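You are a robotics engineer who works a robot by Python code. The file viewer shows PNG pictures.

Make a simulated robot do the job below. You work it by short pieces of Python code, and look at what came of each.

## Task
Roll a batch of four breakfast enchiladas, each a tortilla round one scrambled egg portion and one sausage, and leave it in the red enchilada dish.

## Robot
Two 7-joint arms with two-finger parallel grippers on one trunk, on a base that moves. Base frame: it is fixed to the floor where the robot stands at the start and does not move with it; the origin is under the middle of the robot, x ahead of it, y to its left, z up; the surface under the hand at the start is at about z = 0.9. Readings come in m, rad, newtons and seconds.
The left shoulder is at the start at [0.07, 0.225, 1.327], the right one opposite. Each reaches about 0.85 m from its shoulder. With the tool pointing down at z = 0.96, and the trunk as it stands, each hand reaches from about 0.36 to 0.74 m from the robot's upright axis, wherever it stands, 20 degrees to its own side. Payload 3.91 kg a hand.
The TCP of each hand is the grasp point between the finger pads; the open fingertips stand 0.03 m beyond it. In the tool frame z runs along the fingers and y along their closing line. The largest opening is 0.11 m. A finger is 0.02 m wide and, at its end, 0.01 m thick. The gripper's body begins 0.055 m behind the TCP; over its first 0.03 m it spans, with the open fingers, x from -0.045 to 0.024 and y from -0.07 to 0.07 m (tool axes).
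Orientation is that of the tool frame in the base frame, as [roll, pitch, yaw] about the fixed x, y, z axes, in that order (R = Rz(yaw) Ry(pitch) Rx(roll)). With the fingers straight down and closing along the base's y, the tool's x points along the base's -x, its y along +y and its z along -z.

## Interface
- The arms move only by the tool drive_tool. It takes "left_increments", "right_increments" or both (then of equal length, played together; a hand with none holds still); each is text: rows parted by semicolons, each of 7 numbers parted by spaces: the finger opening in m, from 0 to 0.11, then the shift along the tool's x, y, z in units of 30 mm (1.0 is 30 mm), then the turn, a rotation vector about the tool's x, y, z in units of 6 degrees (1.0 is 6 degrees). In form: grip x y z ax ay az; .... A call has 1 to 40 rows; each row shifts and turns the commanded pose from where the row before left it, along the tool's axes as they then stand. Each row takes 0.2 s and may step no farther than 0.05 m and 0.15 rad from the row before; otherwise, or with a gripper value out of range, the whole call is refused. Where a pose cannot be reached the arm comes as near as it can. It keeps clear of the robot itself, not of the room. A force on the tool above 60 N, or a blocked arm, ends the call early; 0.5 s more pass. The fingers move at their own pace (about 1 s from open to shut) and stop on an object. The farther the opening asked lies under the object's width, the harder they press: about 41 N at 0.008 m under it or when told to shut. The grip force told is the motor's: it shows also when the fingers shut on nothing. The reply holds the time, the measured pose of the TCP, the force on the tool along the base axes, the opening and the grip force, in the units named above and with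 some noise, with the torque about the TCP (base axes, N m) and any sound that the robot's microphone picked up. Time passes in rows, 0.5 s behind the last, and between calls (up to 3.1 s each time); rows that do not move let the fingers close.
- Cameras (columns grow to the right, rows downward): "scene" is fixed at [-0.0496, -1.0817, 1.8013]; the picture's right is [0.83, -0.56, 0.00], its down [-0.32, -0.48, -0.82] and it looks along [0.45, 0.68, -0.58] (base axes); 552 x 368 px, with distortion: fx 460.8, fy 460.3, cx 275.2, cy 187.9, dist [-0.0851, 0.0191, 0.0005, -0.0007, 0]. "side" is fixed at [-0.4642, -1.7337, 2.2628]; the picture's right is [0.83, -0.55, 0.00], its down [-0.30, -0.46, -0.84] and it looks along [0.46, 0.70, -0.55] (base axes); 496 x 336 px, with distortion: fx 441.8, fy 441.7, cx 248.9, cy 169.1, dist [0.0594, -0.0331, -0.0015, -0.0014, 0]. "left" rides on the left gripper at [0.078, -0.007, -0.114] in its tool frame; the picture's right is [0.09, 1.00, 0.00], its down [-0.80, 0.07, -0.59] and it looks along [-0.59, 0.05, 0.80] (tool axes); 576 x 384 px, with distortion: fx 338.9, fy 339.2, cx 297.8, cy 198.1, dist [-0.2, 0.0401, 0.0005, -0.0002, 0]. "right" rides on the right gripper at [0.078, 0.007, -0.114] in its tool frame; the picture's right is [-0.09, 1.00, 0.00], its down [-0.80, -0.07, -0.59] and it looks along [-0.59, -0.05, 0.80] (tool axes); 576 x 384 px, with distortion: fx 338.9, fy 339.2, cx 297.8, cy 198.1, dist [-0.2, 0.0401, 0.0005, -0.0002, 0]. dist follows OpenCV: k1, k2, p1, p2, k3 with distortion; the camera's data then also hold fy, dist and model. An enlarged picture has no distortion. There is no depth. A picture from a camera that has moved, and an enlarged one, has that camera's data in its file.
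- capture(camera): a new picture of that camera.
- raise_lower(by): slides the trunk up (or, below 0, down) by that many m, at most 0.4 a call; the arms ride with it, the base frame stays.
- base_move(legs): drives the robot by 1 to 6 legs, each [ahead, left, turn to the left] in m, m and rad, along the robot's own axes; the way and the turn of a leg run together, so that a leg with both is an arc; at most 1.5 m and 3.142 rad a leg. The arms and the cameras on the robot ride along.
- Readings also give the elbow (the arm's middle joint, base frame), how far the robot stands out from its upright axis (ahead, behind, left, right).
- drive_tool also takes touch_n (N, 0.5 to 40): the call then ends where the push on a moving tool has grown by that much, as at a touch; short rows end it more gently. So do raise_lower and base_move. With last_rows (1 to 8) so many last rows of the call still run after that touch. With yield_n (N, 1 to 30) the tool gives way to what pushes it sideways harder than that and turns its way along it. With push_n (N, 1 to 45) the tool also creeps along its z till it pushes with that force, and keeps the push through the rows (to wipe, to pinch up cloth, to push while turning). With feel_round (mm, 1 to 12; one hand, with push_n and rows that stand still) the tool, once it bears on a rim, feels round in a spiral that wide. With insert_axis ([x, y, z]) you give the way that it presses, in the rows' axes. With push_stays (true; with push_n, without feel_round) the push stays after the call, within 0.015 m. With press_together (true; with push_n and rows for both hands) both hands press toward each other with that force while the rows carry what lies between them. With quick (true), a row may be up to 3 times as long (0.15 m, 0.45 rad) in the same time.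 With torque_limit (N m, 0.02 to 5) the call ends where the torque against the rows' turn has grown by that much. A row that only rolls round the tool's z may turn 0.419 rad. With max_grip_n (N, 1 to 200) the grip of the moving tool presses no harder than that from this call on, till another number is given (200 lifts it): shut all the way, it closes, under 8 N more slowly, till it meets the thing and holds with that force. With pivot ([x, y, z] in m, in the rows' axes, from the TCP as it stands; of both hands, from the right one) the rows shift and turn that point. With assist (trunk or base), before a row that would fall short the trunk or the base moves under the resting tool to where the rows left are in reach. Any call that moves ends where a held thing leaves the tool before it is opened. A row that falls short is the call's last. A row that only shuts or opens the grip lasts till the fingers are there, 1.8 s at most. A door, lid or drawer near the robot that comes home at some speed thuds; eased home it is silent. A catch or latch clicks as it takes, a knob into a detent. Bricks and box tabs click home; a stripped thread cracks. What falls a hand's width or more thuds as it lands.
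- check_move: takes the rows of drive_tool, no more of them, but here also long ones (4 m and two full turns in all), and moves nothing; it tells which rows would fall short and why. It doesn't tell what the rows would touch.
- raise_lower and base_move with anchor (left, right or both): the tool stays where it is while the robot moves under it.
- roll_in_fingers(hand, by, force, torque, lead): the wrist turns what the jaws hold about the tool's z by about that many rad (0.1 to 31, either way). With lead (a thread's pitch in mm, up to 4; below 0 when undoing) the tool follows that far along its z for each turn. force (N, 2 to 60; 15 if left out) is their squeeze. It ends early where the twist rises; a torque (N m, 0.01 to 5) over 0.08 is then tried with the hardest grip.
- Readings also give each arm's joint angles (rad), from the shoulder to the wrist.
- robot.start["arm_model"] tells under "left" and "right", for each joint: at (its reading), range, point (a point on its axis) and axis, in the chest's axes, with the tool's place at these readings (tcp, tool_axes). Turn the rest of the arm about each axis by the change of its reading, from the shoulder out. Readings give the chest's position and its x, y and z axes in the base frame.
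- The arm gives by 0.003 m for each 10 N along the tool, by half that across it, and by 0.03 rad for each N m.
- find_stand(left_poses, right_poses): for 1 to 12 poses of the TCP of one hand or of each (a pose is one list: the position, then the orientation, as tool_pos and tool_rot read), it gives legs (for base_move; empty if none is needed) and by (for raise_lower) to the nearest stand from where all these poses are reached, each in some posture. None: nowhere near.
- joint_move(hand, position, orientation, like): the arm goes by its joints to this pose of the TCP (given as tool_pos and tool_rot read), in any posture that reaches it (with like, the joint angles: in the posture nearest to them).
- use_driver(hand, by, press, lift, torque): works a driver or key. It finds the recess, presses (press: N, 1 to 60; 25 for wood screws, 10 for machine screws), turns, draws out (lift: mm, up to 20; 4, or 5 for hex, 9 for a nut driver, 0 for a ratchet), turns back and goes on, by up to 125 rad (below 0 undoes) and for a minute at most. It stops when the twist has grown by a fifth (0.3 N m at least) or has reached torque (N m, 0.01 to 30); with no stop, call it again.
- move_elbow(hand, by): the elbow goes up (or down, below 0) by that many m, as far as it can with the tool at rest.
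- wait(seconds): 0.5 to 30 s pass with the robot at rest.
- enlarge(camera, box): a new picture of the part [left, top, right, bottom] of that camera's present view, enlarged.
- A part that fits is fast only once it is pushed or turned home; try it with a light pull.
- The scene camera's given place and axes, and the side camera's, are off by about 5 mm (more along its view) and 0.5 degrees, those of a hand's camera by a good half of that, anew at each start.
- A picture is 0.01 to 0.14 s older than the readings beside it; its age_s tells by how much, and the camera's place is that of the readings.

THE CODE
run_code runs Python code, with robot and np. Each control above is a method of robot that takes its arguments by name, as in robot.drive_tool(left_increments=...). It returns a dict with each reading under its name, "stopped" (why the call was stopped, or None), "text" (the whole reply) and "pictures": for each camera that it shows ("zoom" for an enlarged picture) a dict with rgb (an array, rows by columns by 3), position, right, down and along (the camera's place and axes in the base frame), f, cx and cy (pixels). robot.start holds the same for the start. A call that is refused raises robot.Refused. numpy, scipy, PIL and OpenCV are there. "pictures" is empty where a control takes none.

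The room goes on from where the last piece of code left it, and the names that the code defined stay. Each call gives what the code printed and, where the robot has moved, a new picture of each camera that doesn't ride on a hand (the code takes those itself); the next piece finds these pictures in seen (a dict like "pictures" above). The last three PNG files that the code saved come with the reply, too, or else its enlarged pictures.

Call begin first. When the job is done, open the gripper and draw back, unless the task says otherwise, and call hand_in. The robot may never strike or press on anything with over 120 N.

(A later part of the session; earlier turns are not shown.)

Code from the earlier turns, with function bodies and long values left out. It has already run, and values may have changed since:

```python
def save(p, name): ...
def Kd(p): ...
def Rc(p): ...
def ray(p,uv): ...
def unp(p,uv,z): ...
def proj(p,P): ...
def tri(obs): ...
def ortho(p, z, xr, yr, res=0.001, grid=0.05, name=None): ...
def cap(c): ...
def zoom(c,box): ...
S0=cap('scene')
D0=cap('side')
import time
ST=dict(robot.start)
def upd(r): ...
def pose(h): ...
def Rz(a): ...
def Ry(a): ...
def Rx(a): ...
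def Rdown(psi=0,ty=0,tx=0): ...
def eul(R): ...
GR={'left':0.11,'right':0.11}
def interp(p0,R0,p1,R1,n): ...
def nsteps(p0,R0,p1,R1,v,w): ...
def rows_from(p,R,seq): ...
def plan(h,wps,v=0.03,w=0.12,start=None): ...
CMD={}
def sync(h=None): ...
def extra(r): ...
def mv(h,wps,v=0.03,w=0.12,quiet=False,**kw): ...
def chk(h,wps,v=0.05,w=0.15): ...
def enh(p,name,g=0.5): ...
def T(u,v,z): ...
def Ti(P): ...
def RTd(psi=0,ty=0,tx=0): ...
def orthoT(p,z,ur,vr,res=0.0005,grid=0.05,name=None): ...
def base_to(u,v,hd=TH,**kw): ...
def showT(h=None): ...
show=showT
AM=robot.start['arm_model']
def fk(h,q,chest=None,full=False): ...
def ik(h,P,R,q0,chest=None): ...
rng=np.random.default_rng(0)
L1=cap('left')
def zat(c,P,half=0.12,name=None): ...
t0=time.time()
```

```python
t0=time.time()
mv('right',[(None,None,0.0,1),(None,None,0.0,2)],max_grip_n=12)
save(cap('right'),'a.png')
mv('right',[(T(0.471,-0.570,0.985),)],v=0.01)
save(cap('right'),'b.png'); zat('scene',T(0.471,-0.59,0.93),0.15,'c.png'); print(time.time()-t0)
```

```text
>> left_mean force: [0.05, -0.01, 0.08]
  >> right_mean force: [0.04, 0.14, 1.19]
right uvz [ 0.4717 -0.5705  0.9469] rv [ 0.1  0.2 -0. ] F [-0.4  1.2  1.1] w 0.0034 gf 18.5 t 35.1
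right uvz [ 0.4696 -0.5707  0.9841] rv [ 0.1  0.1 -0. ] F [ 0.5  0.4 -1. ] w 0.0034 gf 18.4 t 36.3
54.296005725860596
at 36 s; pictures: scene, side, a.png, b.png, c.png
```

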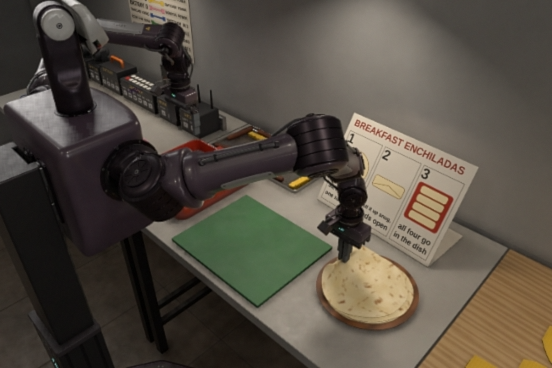

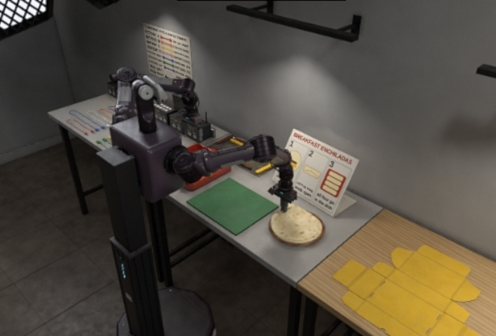

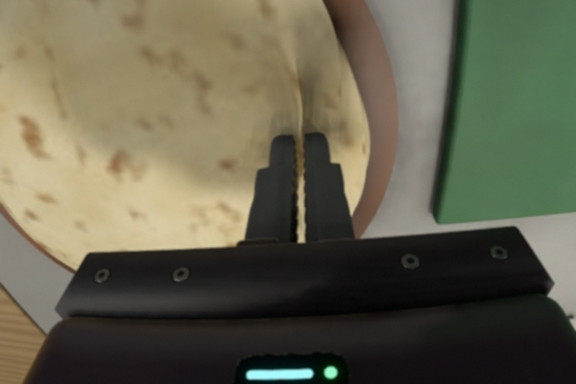

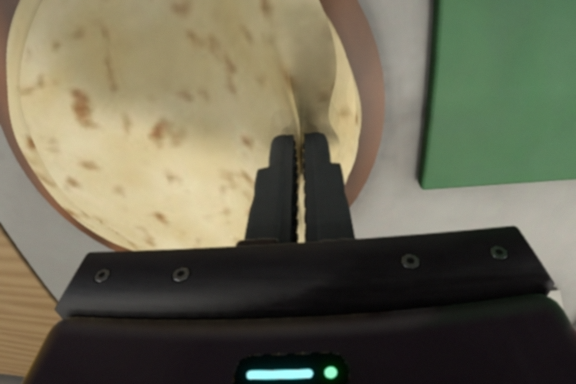

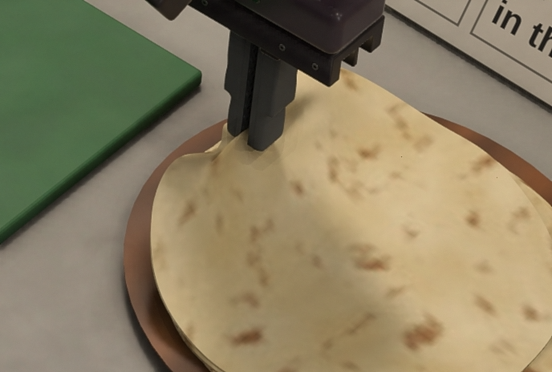

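```python
t0=time.time()
mv('right',[(T(0.465,-0.560,1.05),),(T(0.44,-0.51,1.08),)],v=0.02)
save(cap('right'),'b.png'); zat('scene',T(0.46,-0.56,0.97),0.22,'c.png'); print(time.time()-t0)
```

```text
right uvz [ 0.4395 -0.512   1.0809] rv [ 0.2  0.1 -0. ] F [ 0.4  0.  -1.3] w 0.0034 gf 18.4 t 38.3
20.11784839630127
at 39 s; pictures: scene, side, b.png, c.png
```

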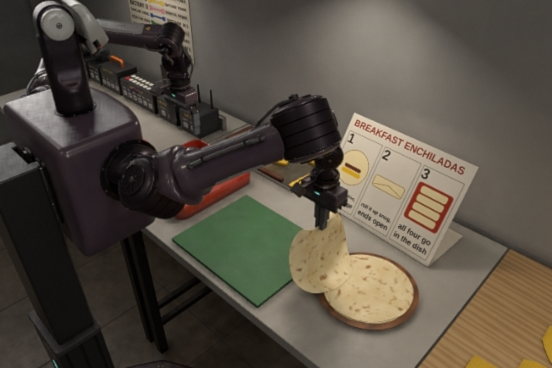

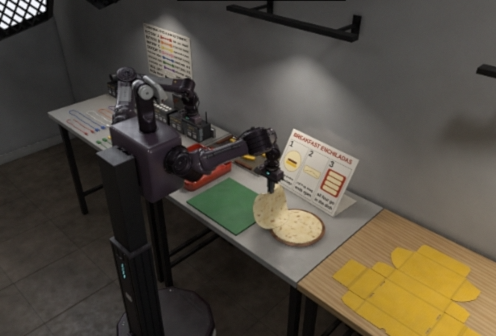

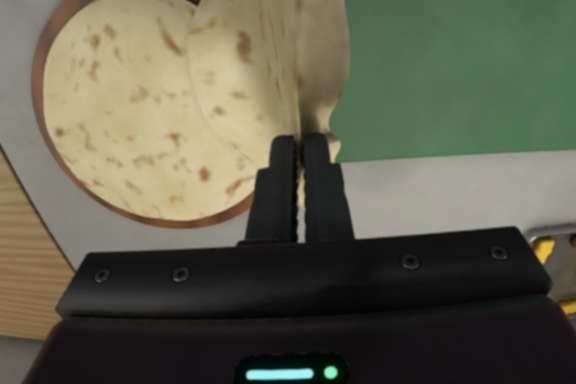

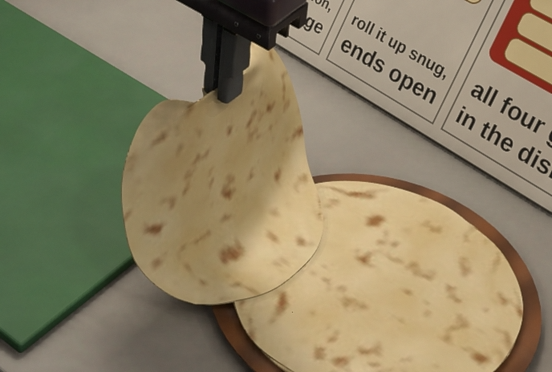

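```python
t0=time.time()
wp=[(T(0.40,-0.44,1.125),),(T(0.39,-0.40,1.105),),(T(0.39,-0.34,1.05),),(T(0.39,-0.28,0.995),),(T(0.39,-0.225,0.955),)]
chk('right',wp)
mv('right',wp,v=0.02)
save(cap('right'),'b.png'); zat('scene',T(0.39,-0.3,0.93),0.2,'c.png'); print(time.time()-t0)
```

```text
right hand would fall short: row 6, 7, 8, 9 (row 6: joint 1, 2 at its end (1 is at the shoulder); short by 0.025 m and 0.0 rad; another posture of the arm reaches the last pose; with assist the robot looks for a place from which the rows are in reach)
  >> right hand out of reach, approached as far as the arm can: row 15 (row 15: joint 1, 2 at its end (1 is at the shoulder); short by 0.018 m and 0.0 rad)
right uvz [ 0.39   -0.3308  1.0406] rv [-0.  -0.   0.1] F [0.  0.  0.2] w 0.0034 gf 18.7 t 43.1
24.252788066864014
at 43 s; pictures: scene, side, b.png, c.png
```

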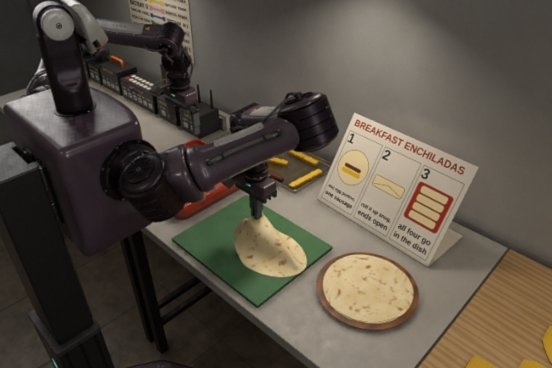

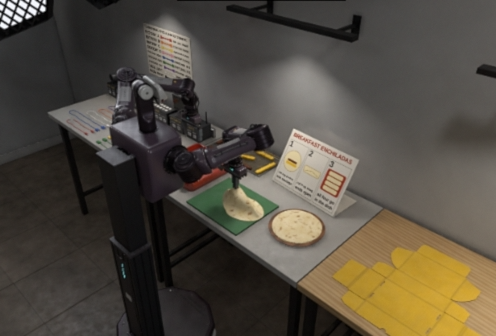

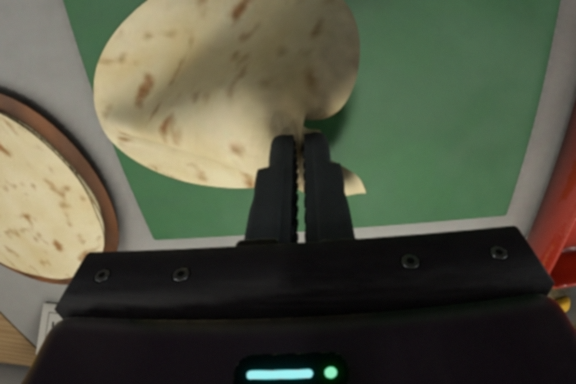

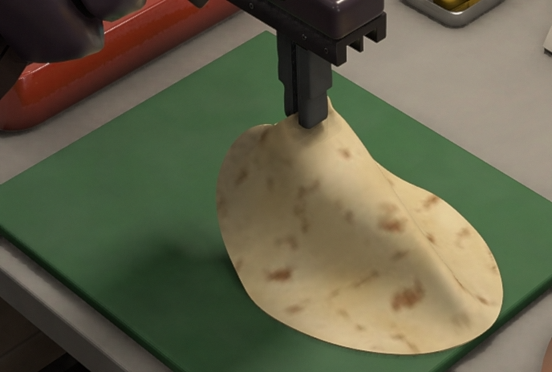

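```python
t0=time.time()
print(ST['right_joint angles'],ST['trunk travel left (down, up)'])
base_to(-0.05,-0.04,anchor='right'); show(); print(ST['right_joint angles'])
wp=[(T(0.39,-0.28,0.995),RTd()),(T(0.39,-0.225,0.955),)]
r=chk('right',wp)
if 'every row' in r['text']: mv('right',wp,v=0.02)
print(ST['right_joint angles'])
save(cap('right'),'b.png'); zat('scene',T(0.39,-0.3,0.93),0.2,'c.png'); print(time.time()-t0)
```

```text
[-1.148, 2.562, 1.005, 2.049, -1.126, 0.164, 2.972] [-0.822, 0.118]
base [-0.0517 -0.0382  0.    ] 11.974817918234205
left uvz [0.4164 0.2088 1.1511] rv [ 0.1 -0.3 -0.1] F [-0.1 -0.2  0.4] w 0.1101 gf 0.0 t 47.8
right uvz [ 0.3892 -0.3331  1.0403] rv [-0.  -0.   0.1] F [0.1 0.6 0. ] w 0.0034 gf 18.9 t 47.8
[-1.007, 2.183, 0.775, 1.948, -1.162, 0.173, 2.468]
right hand would fall short: row 4 (row 4: joint 1, 2 at its end (1 is at the shoulder); short by 0.02 m and 0.0 rad; another posture of the arm reaches the last pose; with assist the robot looks for a place from which the rows are in reach)
[-1.007, 2.183, 0.775, 1.948, -1.162, 0.173, 2.468]
19.80985450744629
at 48 s; pictures: scene, side, b.png, c.png
```

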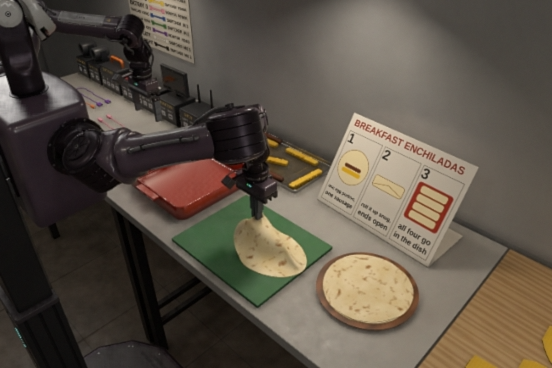

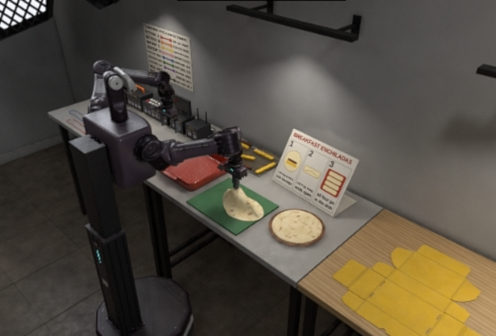

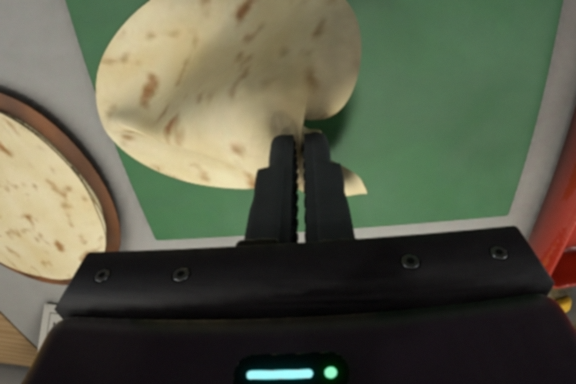

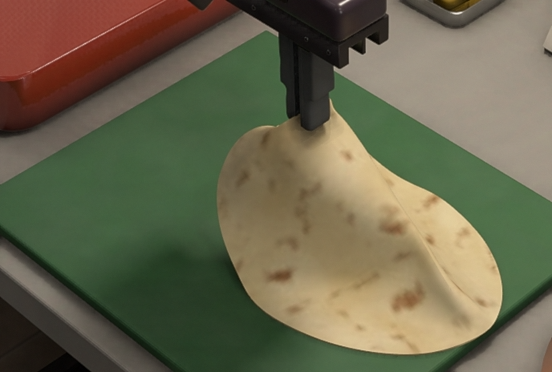

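```python
t0=time.time()
def trunk(by,**kw):
    r=upd(robot.raise_lower(by=by,**kw)); extra(r); sync(); print('trunk',ST['trunk travel left (down, up)'],ST['chest position'])
trunk(-0.08,anchor='right'); show()
r=chk('right',wp)
if 'every row' in r['text']: mv('right',wp,v=0.02)
print(ST['right_joint angles'])
save(cap('right'),'b.png'); zat('scene',T(0.39,-0.3,0.93),0.2,'c.png'); print(time.time()-t0)
```

```text
trunk [-0.742, 0.198] [-0.0375, -0.0493, 1.2497]
left uvz [0.4155 0.2084 1.0707] rv [ 0.1 -0.3 -0.1] F [-0.   0.3 -0.6] w 0.1101 gf 0.0 t 49.6
right uvz [ 0.3895 -0.333   1.0407] rv [-0.  -0.   0.1] F [ 0.1 -0.7  0.3] w 0.0034 gf 18.7 t 49.6
every row is in reach
right uvz [ 0.3899 -0.2243  0.9538] rv [0.1 0.  0.2] F [-0.3  0.1 -0.2] w 0.0034 gf 19.1 t 51.7
[-1.072, 2.498, 0.84, 1.97, -1.042, 0.204, 2.803]
14.589280605316162
at 52 s; pictures: scene, side, b.png, c.png
```

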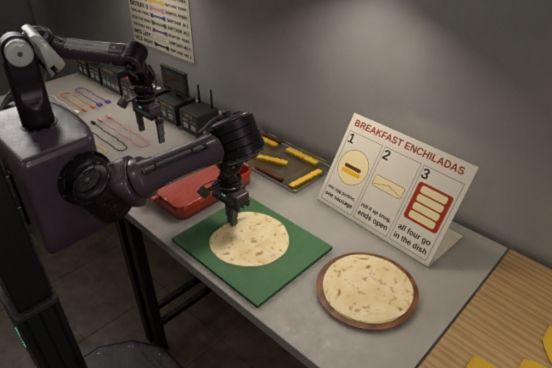

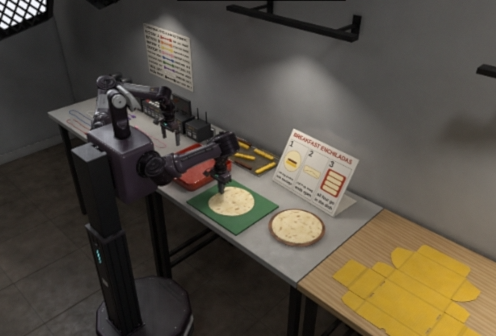

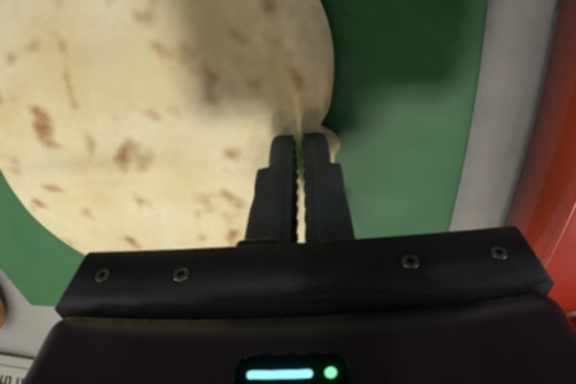

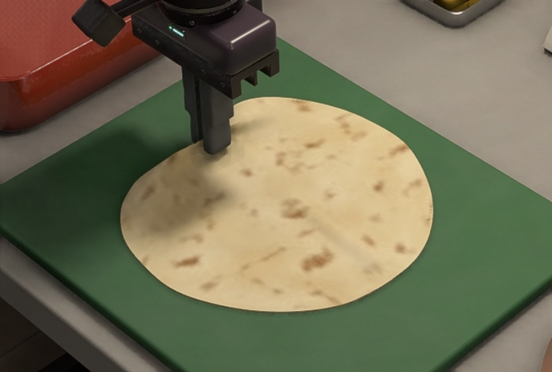

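```python
t0=time.time()
mv('right',[(T(0.39,-0.225,0.950),),(None,None,0.04,1),(T(0.39,-0.225,0.98),),(T(0.39,-0.30,1.08),None,0.11)],v=0.02)
R3=cap('right'); save(R3,'b.png'); z=zat('scene',T(0.39,-0.3,0.92),0.2,'c.png'); orthoT(z,0.914,(0.22,0.55),(-0.5,-0.12),name='a.png');print(time.time()-t0)
```

```text
right uvz [ 0.3904 -0.2998  1.0791] rv [-0.1  0.  -0. ] F [0.1 0.5 0.2] w 0.1099 gf 0.0 t 55.1
9.367096900939941
at 55 s; pictures: scene, side, b.png, c.png, a.png
```

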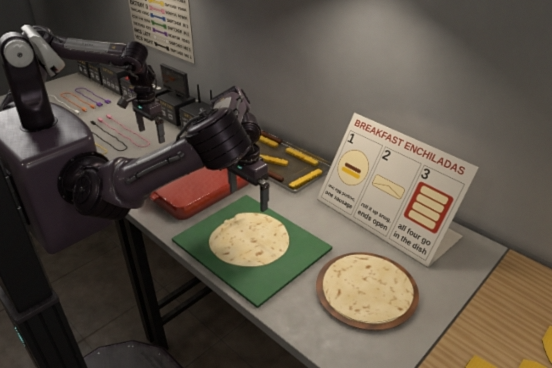

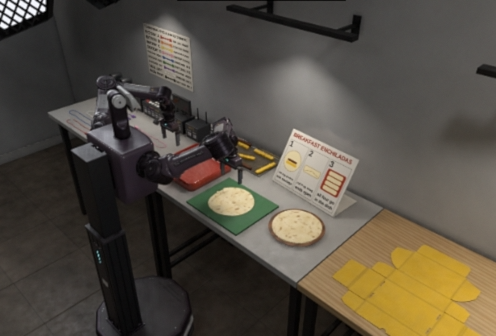

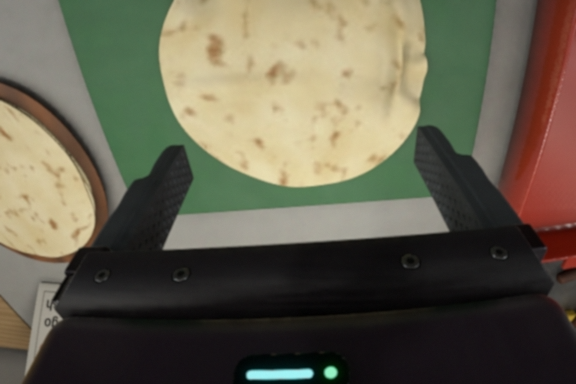

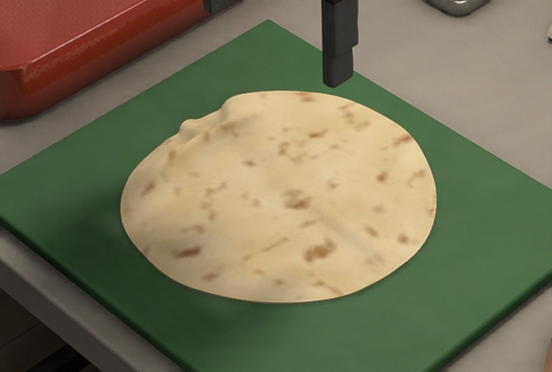

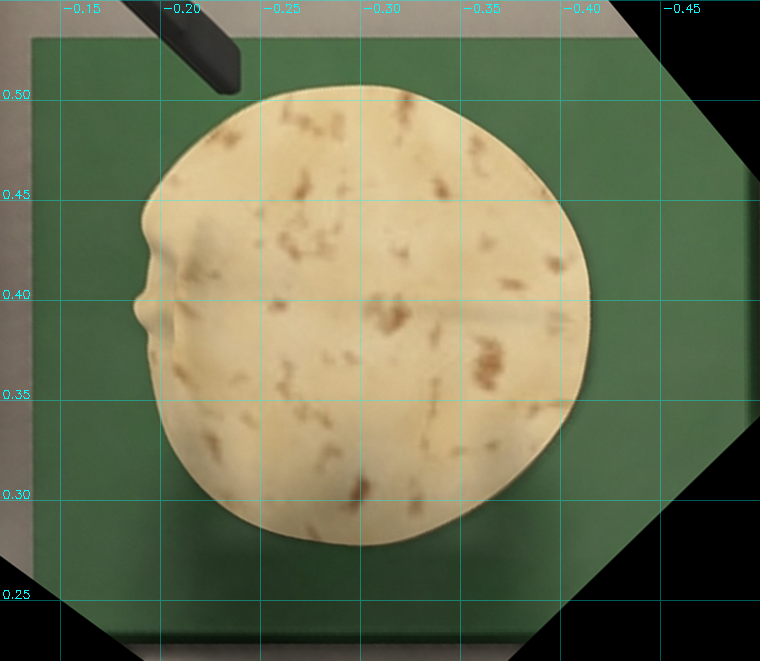

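```python
def chest_at(u,v,z): return T(u+0.005,v,z)
def margin(h,q):
    lo,hi=np.array(AM[h]['range']).T
    return np.minimum(q-lo,hi-q).min()
def allsol(h,P,R,chest,n=16):
    sols=[]; lo,hi=np.array(AM[h]['range']).T
    for k in range(n):
        q,e,a=ik(h,P,R,rng.uniform(lo,hi),chest)
        if e<0.002 and a<0.02 and not any(np.abs(q-s).max()<0.3 for s in sols): sols.append(q)
    return sols
t0=time.time()
for h,(bu,bv,bz) in [('right',(-0.1,-0.1,1.25)),('left',(-0.1,-0.4,1.25))]:
    for tx in (-50,0,50):
        R=RTd(0,0,tx); P=T(0.39,-0.3,0.92)-0.03*R[:,2]
        print(h,tx,'z axis',np.round(Ti(R[:,2]),2))
        for q in allsol(h,P,R,chest_at(bu,bv,bz)):
            print('   ',np.round(q,2),round(margin(h,q),2),np.round(Ti(fk(h,q,chest_at(bu,bv,bz),True)[2][3]),2))
print(time.time()-t0)
```

```text
right -50 z axis [ 0.    0.77 -0.64]
    [ 1.22  1.11 -1.49  1.54 -0.95  0.66  2.07] 0.52 [ 0.11 -0.58  1.2 ]
    [-1.15  2.22  0.44  1.63 -0.04  0.83  2.61] 0.0 [ 0.15 -0.56  1.31]
right 0 z axis [ 0.  0. -1.]
    [-1.12  2.56  0.81  1.75 -1.02  0.28  2.67] 0.01 [ 0.21 -0.48  1.35]
    [ 1.84  0.68 -2.07  1.71 -1.22  0.17  2.57] 0.25 [ 0.21 -0.5   1.31]
right 50 z axis [-0.   -0.77 -0.64]
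left -50 z axis [ 0.    0.77 -0.64]
left 0 z axis [ 0.  0. -1.]
    [ 1.81  0.42 -2.02  1.64 -1.21  0.2   2.78] 0.22 [ 0.25 -0.07  1.31]
left 50 z axis [-0.   -0.77 -0.64]
    [ 1.08  0.98 -1.31  1.65 -0.92  0.43  2.24] 0.55 [0.14 0.06 1.17]
10.848008632659912
at 55 s; pictures: none, as the robot has not moved
```

```python
t0=time.time()
def go(h,wps,**kw):
    r=robot.check_move(**{h+'_increments':';'.join(rows_from(*CMD[h],plan(h,wps,0.05,0.15,CMD[h])[:40]))})
    if 'every row' not in r['text']:
        print('NOT MOVED:',r['text']); raise RuntimeError('unreachable')
    return mv(h,wps,**kw)
trunk(0.07)
go('right',[(T(0.33,-0.42,1.15),RTd())])
base_to(0.07,-0.2); show()
go('left',[(T(0.70,-0.02,1.10),RTd(0,0))])
L2=cap('left'); save(L2,'a.png')
orthoT(L2,0.912,(0.6,0.9),(-0.30,0.25),0.0006,name='b.png');
print(time.time()-t0)
```

```text
trunk [-0.812, 0.128] [-0.0362, -0.0487, 1.3166]
right uvz [ 0.3309 -0.4213  1.1513] rv [-0.1  0.  -0. ] F [ 0.5  0.1 -0.2] w 0.1099 gf 0.0 t 58.6
base [ 0.0726 -0.2016  0.    ] 11.86022635920804
left uvz [0.5386 0.0435 1.1402] rv [ 0.  -0.1 -0.2] F [-0.  -0.5 -0.2] w 0.1101 gf 0.1 t 60.6
right uvz [ 0.4546 -0.5831  1.1502] rv [ 0.  -0.  -0.2] F [-0.1 -0.2 -1.5] w 0.1099 gf 0.0 t 60.6
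left uvz [ 0.6997 -0.0197  1.102 ] rv [ 0.1 -0.1 -0.2] F [-0.4  0.4  0.4] w 0.1101 gf 0.1 t 63.0
10.151206731796265
at 63 s; pictures: scene, side, a.png, b.png
```

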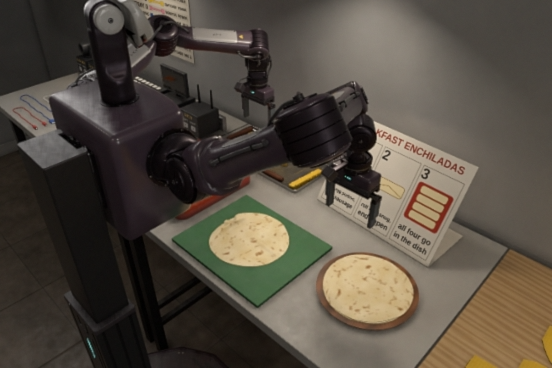

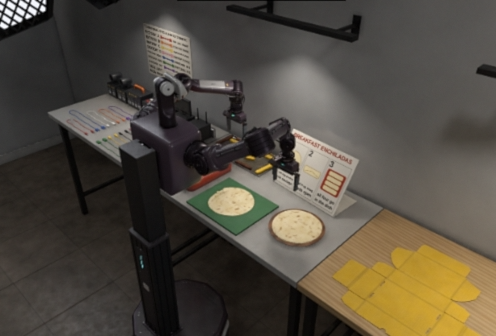

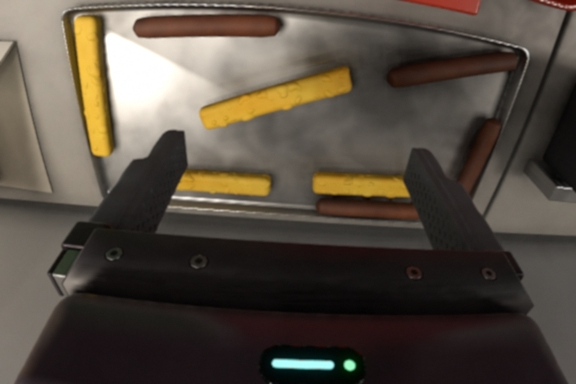

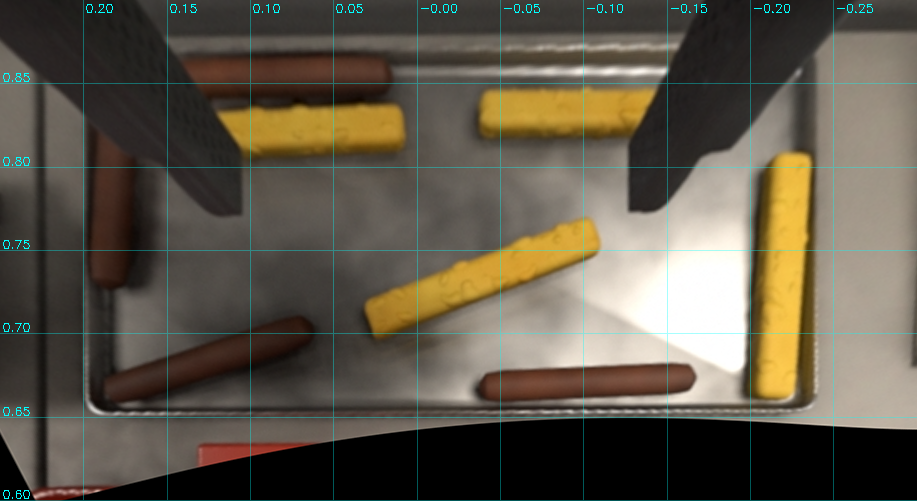

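```python
t0=time.time()
go('left',[(T(0.7335,-0.04,1.04),RTd(110.6),0.05),(T(0.7335,-0.04,0.975),)],w=0.15)
p=cap('left'); save(p,'a.png'); print(ST['left_joint angles'])
orthoT(p,0.915,(0.65,0.82),(-0.14,0.06),0.0003,grid=0.02,name='b.png');
print(time.time()-t0)
```

```text
NOT MOVED: left hand would fall short: row 7, 8, 9, 10, 11, 12, 13 (row 7: joint 5, 7 at its end (1 is at the shoulder); short by 0.003 m and 0.087 rad; another posture of the arm reaches the last pose; with assist the robot looks for a place from which the rows are in reach)
Traceback (most recent call last):
  File "code22", line 3, in <module>
    go('left',[(T(0.7335,-0.04,1.04),RTd(110.6),0.05),(T(0.7335,-0.04,0.975),)],w=0.15)
    ~~^^^^^^^^^^^^^^^^^^^^^^^^^^^^^^^^^^^^^^^^^^^^^^^^^^^^^^^^^^^^^^^^^^^^^^^^^^^^^^^^^
  File "code21", line 6, in go
    print('NOT MOVED:',r['text']); raise RuntimeError('unreachable')
                                   ^^^^^^^^^^^^^^^^^^^^^^^^^^^^^^^^^
RuntimeError: unreachable
at 63 s; pictures: scene, side
```

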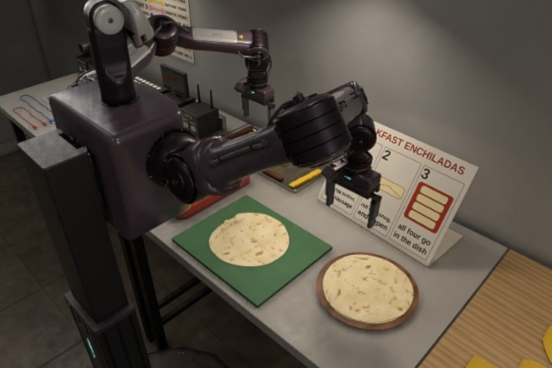

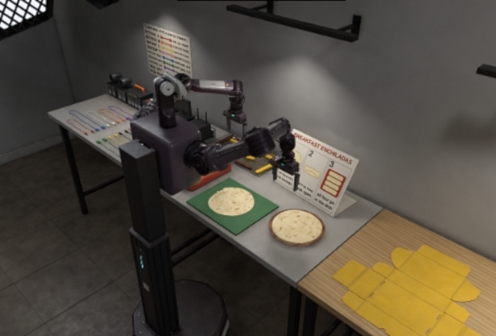

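```python
t0=time.time()
go('left',[(T(0.7335,-0.04,1.04),RTd(-69.4),0.05),(T(0.7335,-0.04,0.975),)],w=0.15)
p=cap('left'); save(p,'a.png'); print(ST['left_joint angles'])
orthoT(p,0.915,(0.65,0.82),(-0.14,0.06),0.0003,grid=0.02,name='b.png');
print(time.time()-t0)
```

```text
left uvz [ 0.7345 -0.0384  0.9768] rv [ 0.2  0.  69.3] F [ 0.9 -0.3  0.1] w 0.0506 gf 0.1 t 66.5
[1.632, 0.04, -2.391, 0.604, -1.077, 0.688, 1.084]
6.000361680984497
at 67 s; pictures: scene, side, a.png, b.png
```

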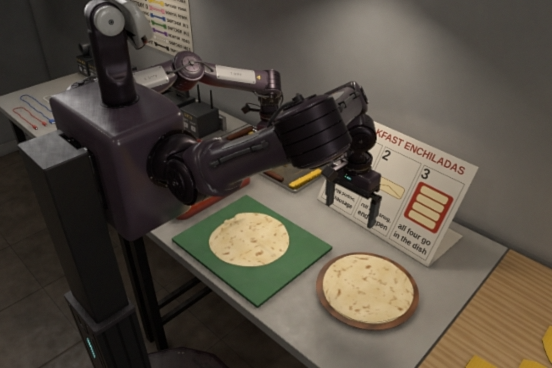

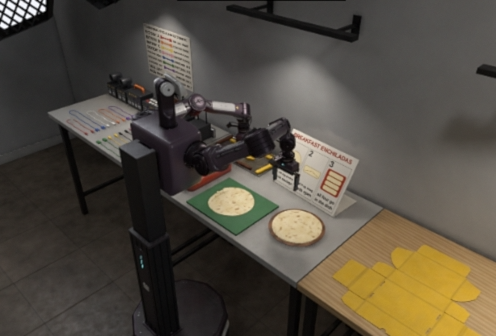

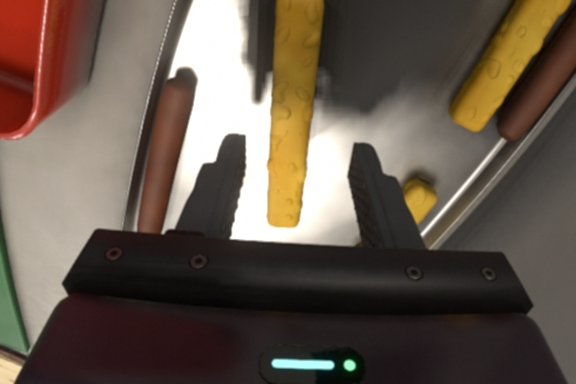

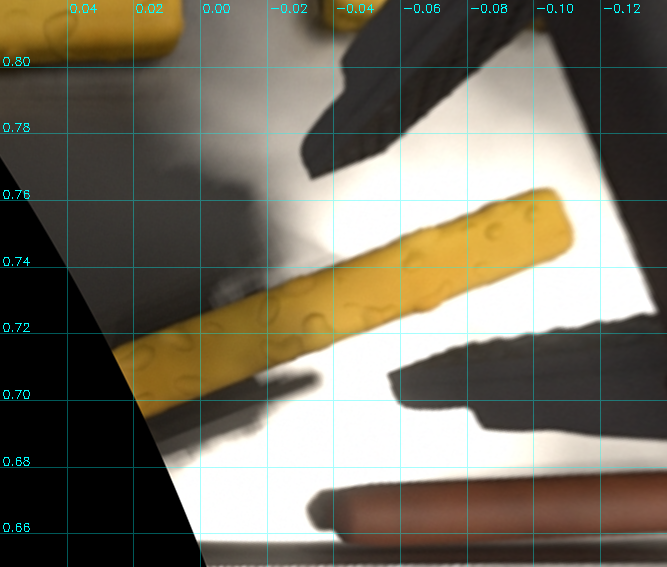

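```python
t0=time.time()
go('left',[(T(0.731,-0.041,0.945),None,0.045)])
mv('left',[(T(0.731,-0.041,0.925),)],v=0.002,touch_n=2)
p=Ti(CMD['left'][0]); 
mv('left',[(T(0.731,-0.041,p[2]+0.002),),(None,None,0.0,1),(None,None,0.0,2)],max_grip_n=5)
save(cap('left'),'a.png')
mv('left',[(T(0.731,-0.041,1.03),)],v=0.02)
save(cap('left'),'b.png')
print(time.time()-t0)
```

```text
left uvz [ 0.7326 -0.038   0.9466] rv [ 0.1 -0.3 69.3] F [-0.2  0.2  0. ] w 0.0452 gf 0.1 t 67.5
  >> stopped in row 8 (left hand): the force on the tool changed by as much as was asked; the commanded pose now lies on the row's line, as far along as the tool got
left uvz [ 0.7325 -0.0381  0.9352] rv [ 0.2 -0.2 69.3] F [-0.1 -0.4 -0.1] w 0.0452 gf 0.1 t 69.7
  >> left_mean force: [-0.24, -0.31, -0.28]
  >> right_mean force: [-0.08, -0.18, 0.22]
left uvz [ 0.7299 -0.0446  0.9369] rv [-0.3 -0.1 69.6] F [ 0.3 -0.5  0. ] w 0.0267 gf 5.1 t 72.7
left uvz [ 0.7294 -0.0428  1.0299] rv [-0.4  0.  69.4] F [ 0.4  0.4 -0.8] w 0.0267 gf 5.1 t 74.2
13.037561178207397
at 74 s; pictures: scene, side, a.png, b.png
```

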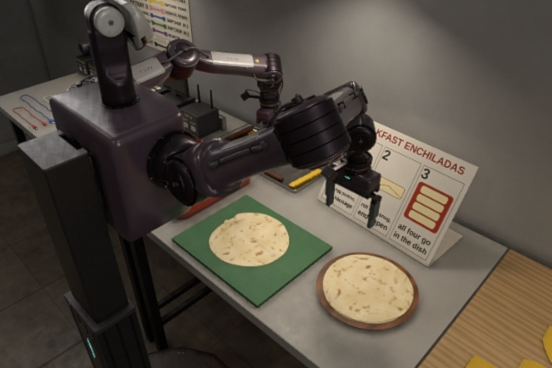

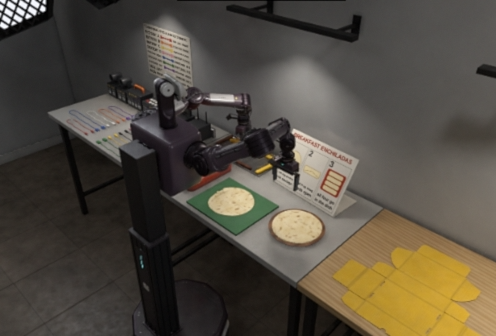

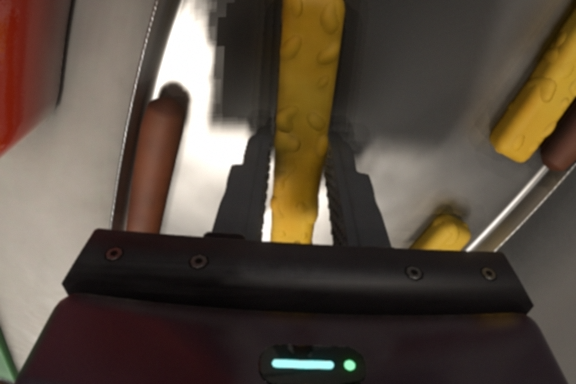

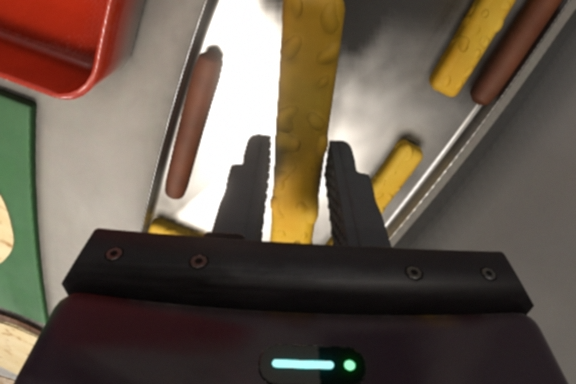

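```python
t0=time.time()
def mv(h,wps,v=0.03,w=0.12,quiet=False,**kw):
    start=CMD[h]
    seq=plan(h,wps,v,w,start); rows=rows_from(*start,seq)
    for i in range(0,len(rows),40):
        r=upd(robot.drive_tool(**{h+'_increments':';'.join(rows[i:i+40])},**kw))
        last=seq[min(i+39,len(seq)-1)]
        GR[h]=last[2]; CMD[h]=(last[0],last[1])
        extra(r)
        if r['stopped'] and 'stopped in row' in r['stopped'] and "row's line" in r['stopped']:
            k=i+int(r['stopped'].split('stopped in row')[1].split()[0])-1
            a=seq[k-1] if k>0 else start; b=seq[k]; d=b[0]-a[0]
            s=np.dot(pose(h)[0]-a[0],d)/max(np.dot(d,d),1e-12)
            CMD[h]=(a[0]+d*s,b[1]); GR[h]=b[2]; break
        if r['stopped'] or 'yield_n' in kw or 'short' in r['text']:
            sync(h)
            if r['stopped']: break
        elif 'push_n' in kw:
            zt=CMD[h][1][:,2]; CMD[h]=(CMD[h][0]+zt*np.dot(pose(h)[0]-CMD[h][0],zt),CMD[h][1])
    if not quiet: show(h)
    return r
def extra(r):
    for l in r['text'].split('\n'):
        if l.split(':')[0] not in robot.start.keys() and 'joints allow' not in l and 'mean force' not in l: print('  >>',l[:200])
go('left',[(T(0.66,-0.08,1.06),),(T(0.545,-0.137,1.06),RTd(0))],w=0.15)
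base_to(-0.08,-0.33); show()
go('left',[(T(0.392,-0.266,0.975),RTd(0))])
p=cap('left'); save(p,'a.png'); print(ST['left_joint angles'])
zat('scene',T(0.39,-0.3,0.92),0.2,'c.png')
print(time.time()-t0)
```

```text
left uvz [ 0.5435 -0.1384  1.0582] rv [-0.3  0.1  0.4] F [ 0.4 -0.2 -0.7] w 0.0267 gf 6.1 t 77.7
base [-0.0846 -0.3295  0.    ] 11.917522138721123
left uvz [ 0.3892 -0.2685  1.0587] rv [-0.4 -0.2 -0.1] F [-0.9 -0.6 -1.4] w 0.0267 gf 5.7 t 80.3
right uvz [ 0.2988 -0.7114  1.1513] rv [ 0.  -0.1 -0.1] F [-0.6  0.2 -0.2] w 0.1099 gf 0.1 t 80.3
left uvz [ 0.3934 -0.2646  0.9749] rv [ 0.2  0.2 -0.1] F [-0.2  0.1 -0.2] w 0.0267 gf 5.8 t 81.4
[1.745, 0.339, -2.046, 1.641, -1.141, 0.136, 2.869]
14.764867782592773
at 81 s; pictures: scene, side, a.png, c.png
```

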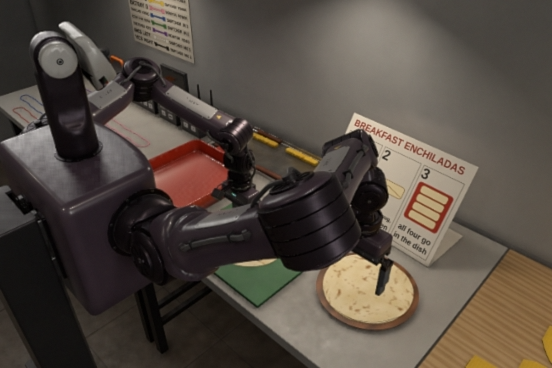

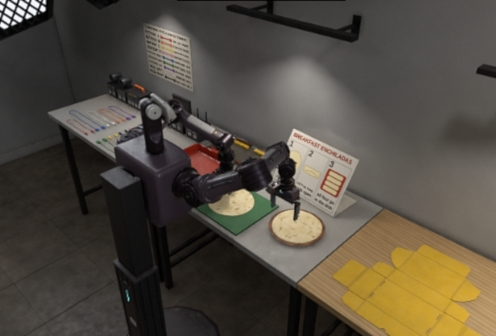

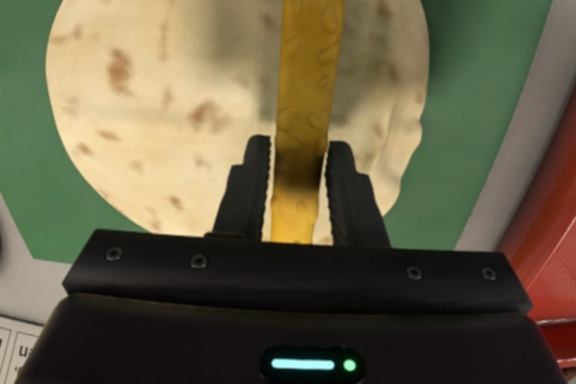

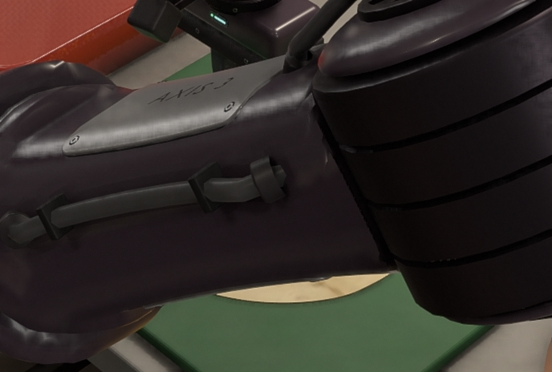

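```python
t0=time.time()
mv('left',[(T(0.395,-0.267,0.955),),(T(0.395,-0.267,0.9475),None,None,3),(None,None,0.045,1),(T(0.395,-0.267,1.0),)],v=0.02)
go('left',[(T(0.42,-0.267,1.07),None,0.11)])
p=cap('left'); save(p,'a.png'); orthoT(p,0.925,(0.25,0.55),(-0.45,-0.15),name='b.png')
base_to(0.05,-0.27)
go('left',[(T(0.668,-0.102,1.04),RTd(-88),0.04),(T(0.668,-0.102,0.985),)],w=0.15)
p=cap('left');orthoT(p,0.913,(0.62,0.74),(-0.20,-0.02),0.00025,grid=0.02,name='c.png');
print(time.time()-t0)
```

```text
left uvz [ 0.3953 -0.2647  1.0002] rv [ 0.1  0.2 -0.2] F [ 0.3  0.3 -1. ] w 0.0447 gf 0.0 t 83.9
left uvz [ 0.4204 -0.2653  1.0705] rv [ 0.3  0.1 -0.1] F [ 0.1  0.2 -0.3] w 0.11 gf 0.1 t 85.0
base [ 0.0545 -0.2721  0.    ] 11.516451682129548
left uvz [ 0.6675 -0.1026  0.9849] rv [ 0.1  0.1 87.8] F [0.1 0.8 0.1] w 0.0726 gf 0.3 t 90.7
28.908687114715576
at 91 s; pictures: scene, side, a.png, b.png, c.png
```

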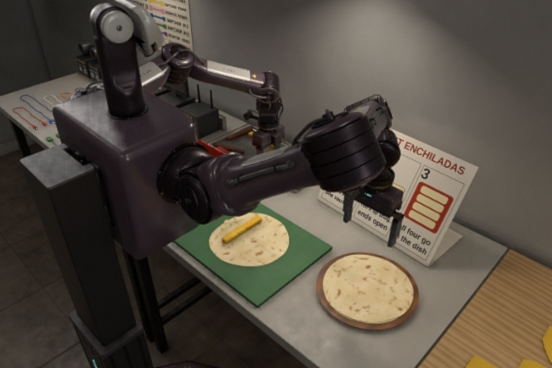

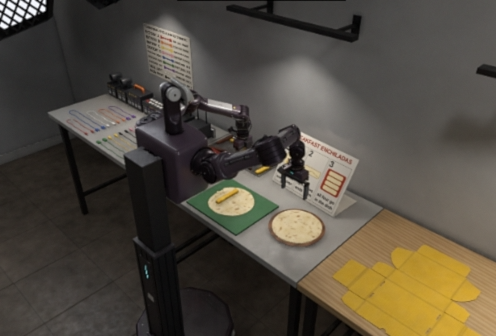

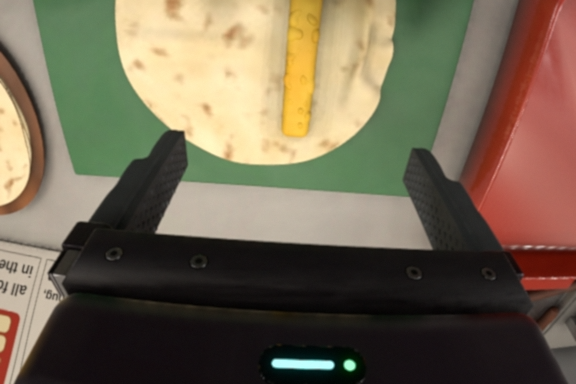

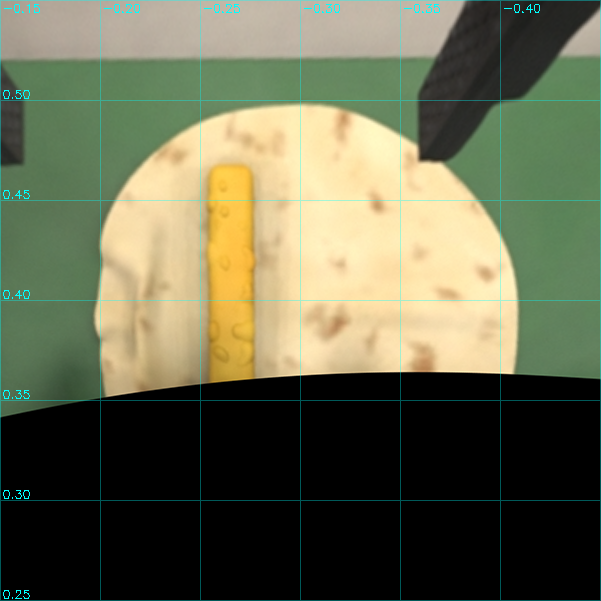

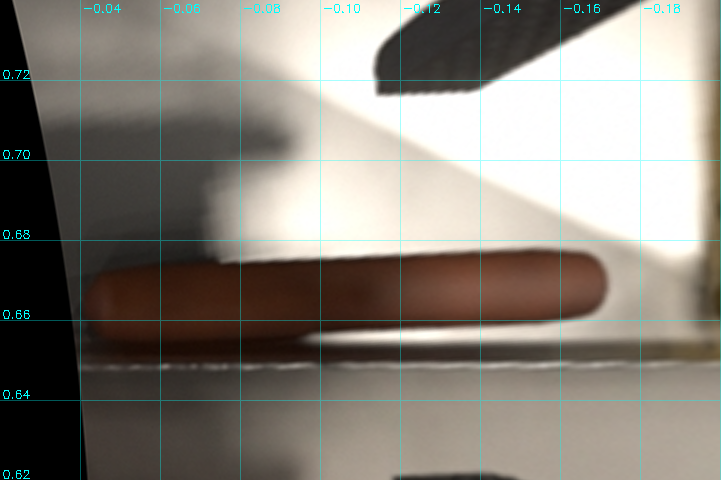

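```python
t0=time.time()
mv('left',[(T(0.672,-0.106,0.96),RTd(-88),0.036),(None,None,0.036,1)],max_grip_n=10)
mv('left',[(T(0.672,-0.106,0.935),)],v=0.002,touch_n=2)
p=cap('left');save(p,'a.png')
print(time.time()-t0)
```

```text
left uvz [ 0.6725 -0.1045  0.9624] rv [ 0.3 -0.3 88. ] F [ 0.1 -1.1 -0.8] w 0.0368 gf 0.2 t 93.3
  >> stopped in row 10 (left hand): the force on the tool changed by as much as was asked; the commanded pose now lies on the row's line, as far along as the tool got
left uvz [ 0.6721 -0.1062  0.9455] rv [ 0.3  0.2 88. ] F [-0.2 -1.3 -0.6] w 0.0368 gf 0.1 t 95.8
6.223389387130737
at 96 s; pictures: scene, side, a.png
```

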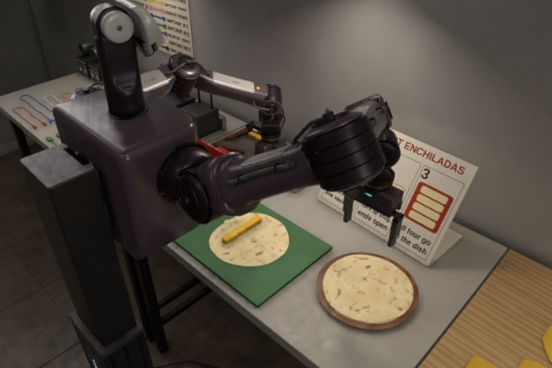

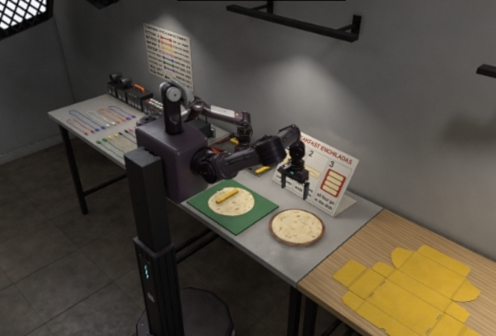

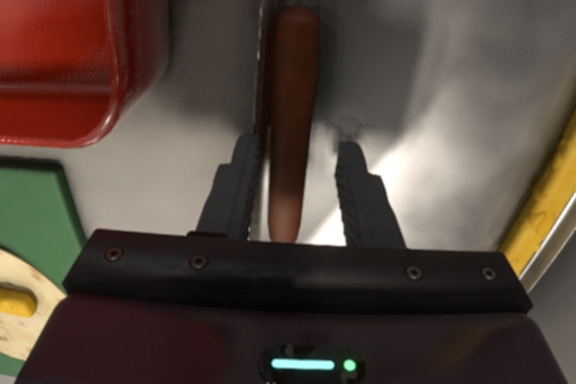

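```python
t0=time.time()
mv('left',[(T(0.672,-0.106,0.9475),),(T(0.690,-0.106,0.947),None,None,7)])
p=cap('left');save(p,'a.png')
mv('left',[(T(0.690,-0.106,0.9365),)],v=0.003,touch_n=3)
p=cap('left');save(p,'b.png')
print(time.time()-t0)
```

```text
left uvz [ 0.6913 -0.1065  0.9469] rv [-0.2  0.  88.1] F [ 0.2 -0.   0.1] w 0.0374 gf 0.6 t 98.4
left uvz [ 0.691  -0.1069  0.9354] rv [-0.2  0.2 88.1] F [-0.1  0.9  0.1] w 0.037 gf 0.0 t 99.7
8.556270360946655
at 100 s; pictures: scene, side, a.png, b.png
```

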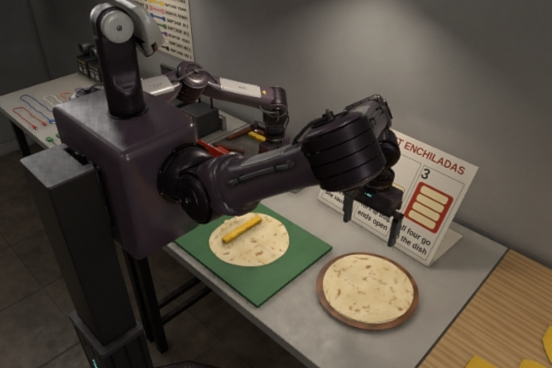

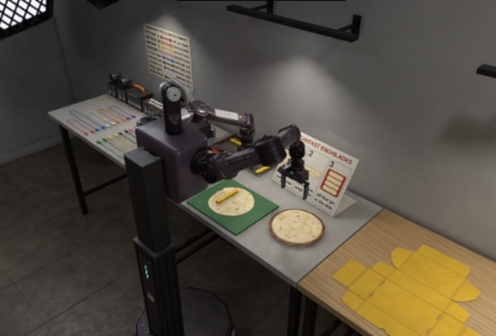

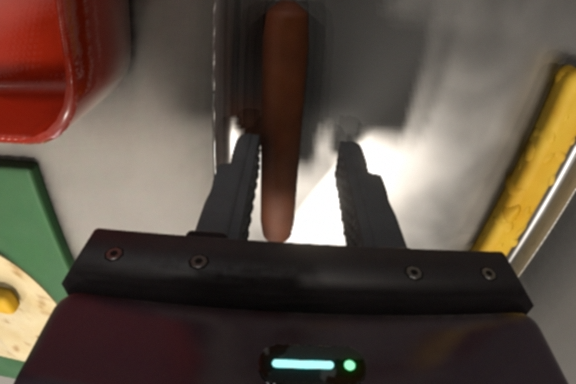

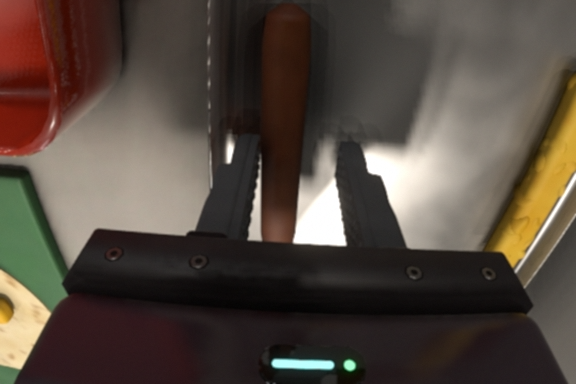

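```python
t0=time.time()
mv('left',[(None,None,0.0,1),(None,None,0.0,1),(T(0.690,-0.106,1.05),)],max_grip_n=8)
go('left',[(T(0.53,-0.235,1.05),RTd(0))],w=0.15)
base_to(-0.08,-0.33)
go('left',[(T(0.395,-0.301,0.965),RTd(0))])
p=cap('left'); save(p,'a.png'); print(ST['left_joint angles'])
print(time.time()-t0)
```

```text
left uvz [ 0.6903 -0.1056  1.051 ] rv [-0.1 -0.1 87.7] F [-0.2  0.  -0.3] w 0.0186 gf 10.4 t 104.0
left uvz [ 0.5281 -0.2357  1.0522] rv [-0.3  0.1  0. ] F [-0.9 -1.2  0.6] w 0.0186 gf 9.8 t 106.7
base [-0.084  -0.3279  0.    ] 11.688339020668794
left uvz [ 0.3979 -0.3003  0.9637] rv [ 0.1 -0.  -0.2] F [ 0.1 -0.5  0.2] w 0.0186 gf 9.8 t 110.8
[1.662, 0.236, -1.99, 1.524, -1.173, 0.103, 2.868]
18.553844213485718
at 111 s; pictures: scene, side, a.png
```

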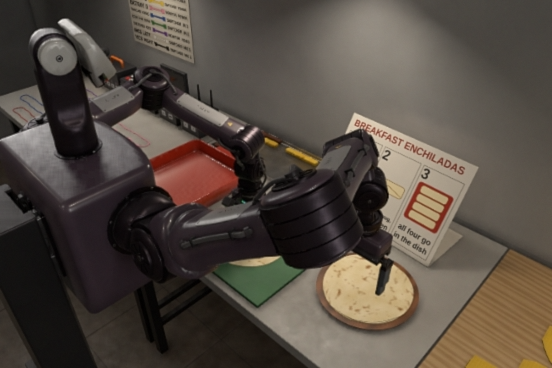

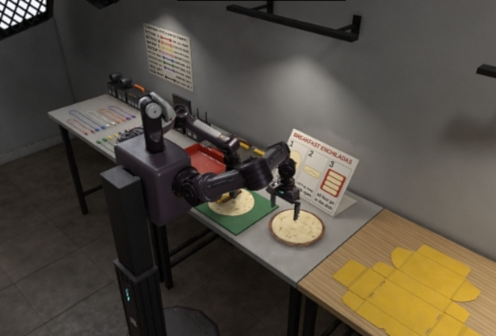

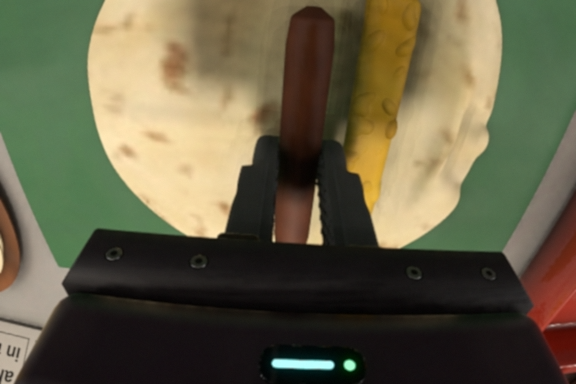

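```python
t0=time.time()
mv('left',[(T(0.392,-0.302,0.955),),(T(0.392,-0.302,0.947),None,None,3),(None,None,0.025,1),(T(0.392,-0.302,0.975),),(T(0.392,-0.285,0.975),None,0.078),(None,None,0.078,1)],v=0.015,max_grip_n=10)
p=cap('left'); save(p,'a.png')
print(time.time()-t0)
```

```text
left uvz [ 0.3936 -0.2841  0.974 ] rv [ 0.2  0.2 -0. ] F [ 0.1  0.7 -0.2] w 0.0785 gf 0.1 t 113.8
8.796215057373047
at 114 s; pictures: scene, side, a.png
```

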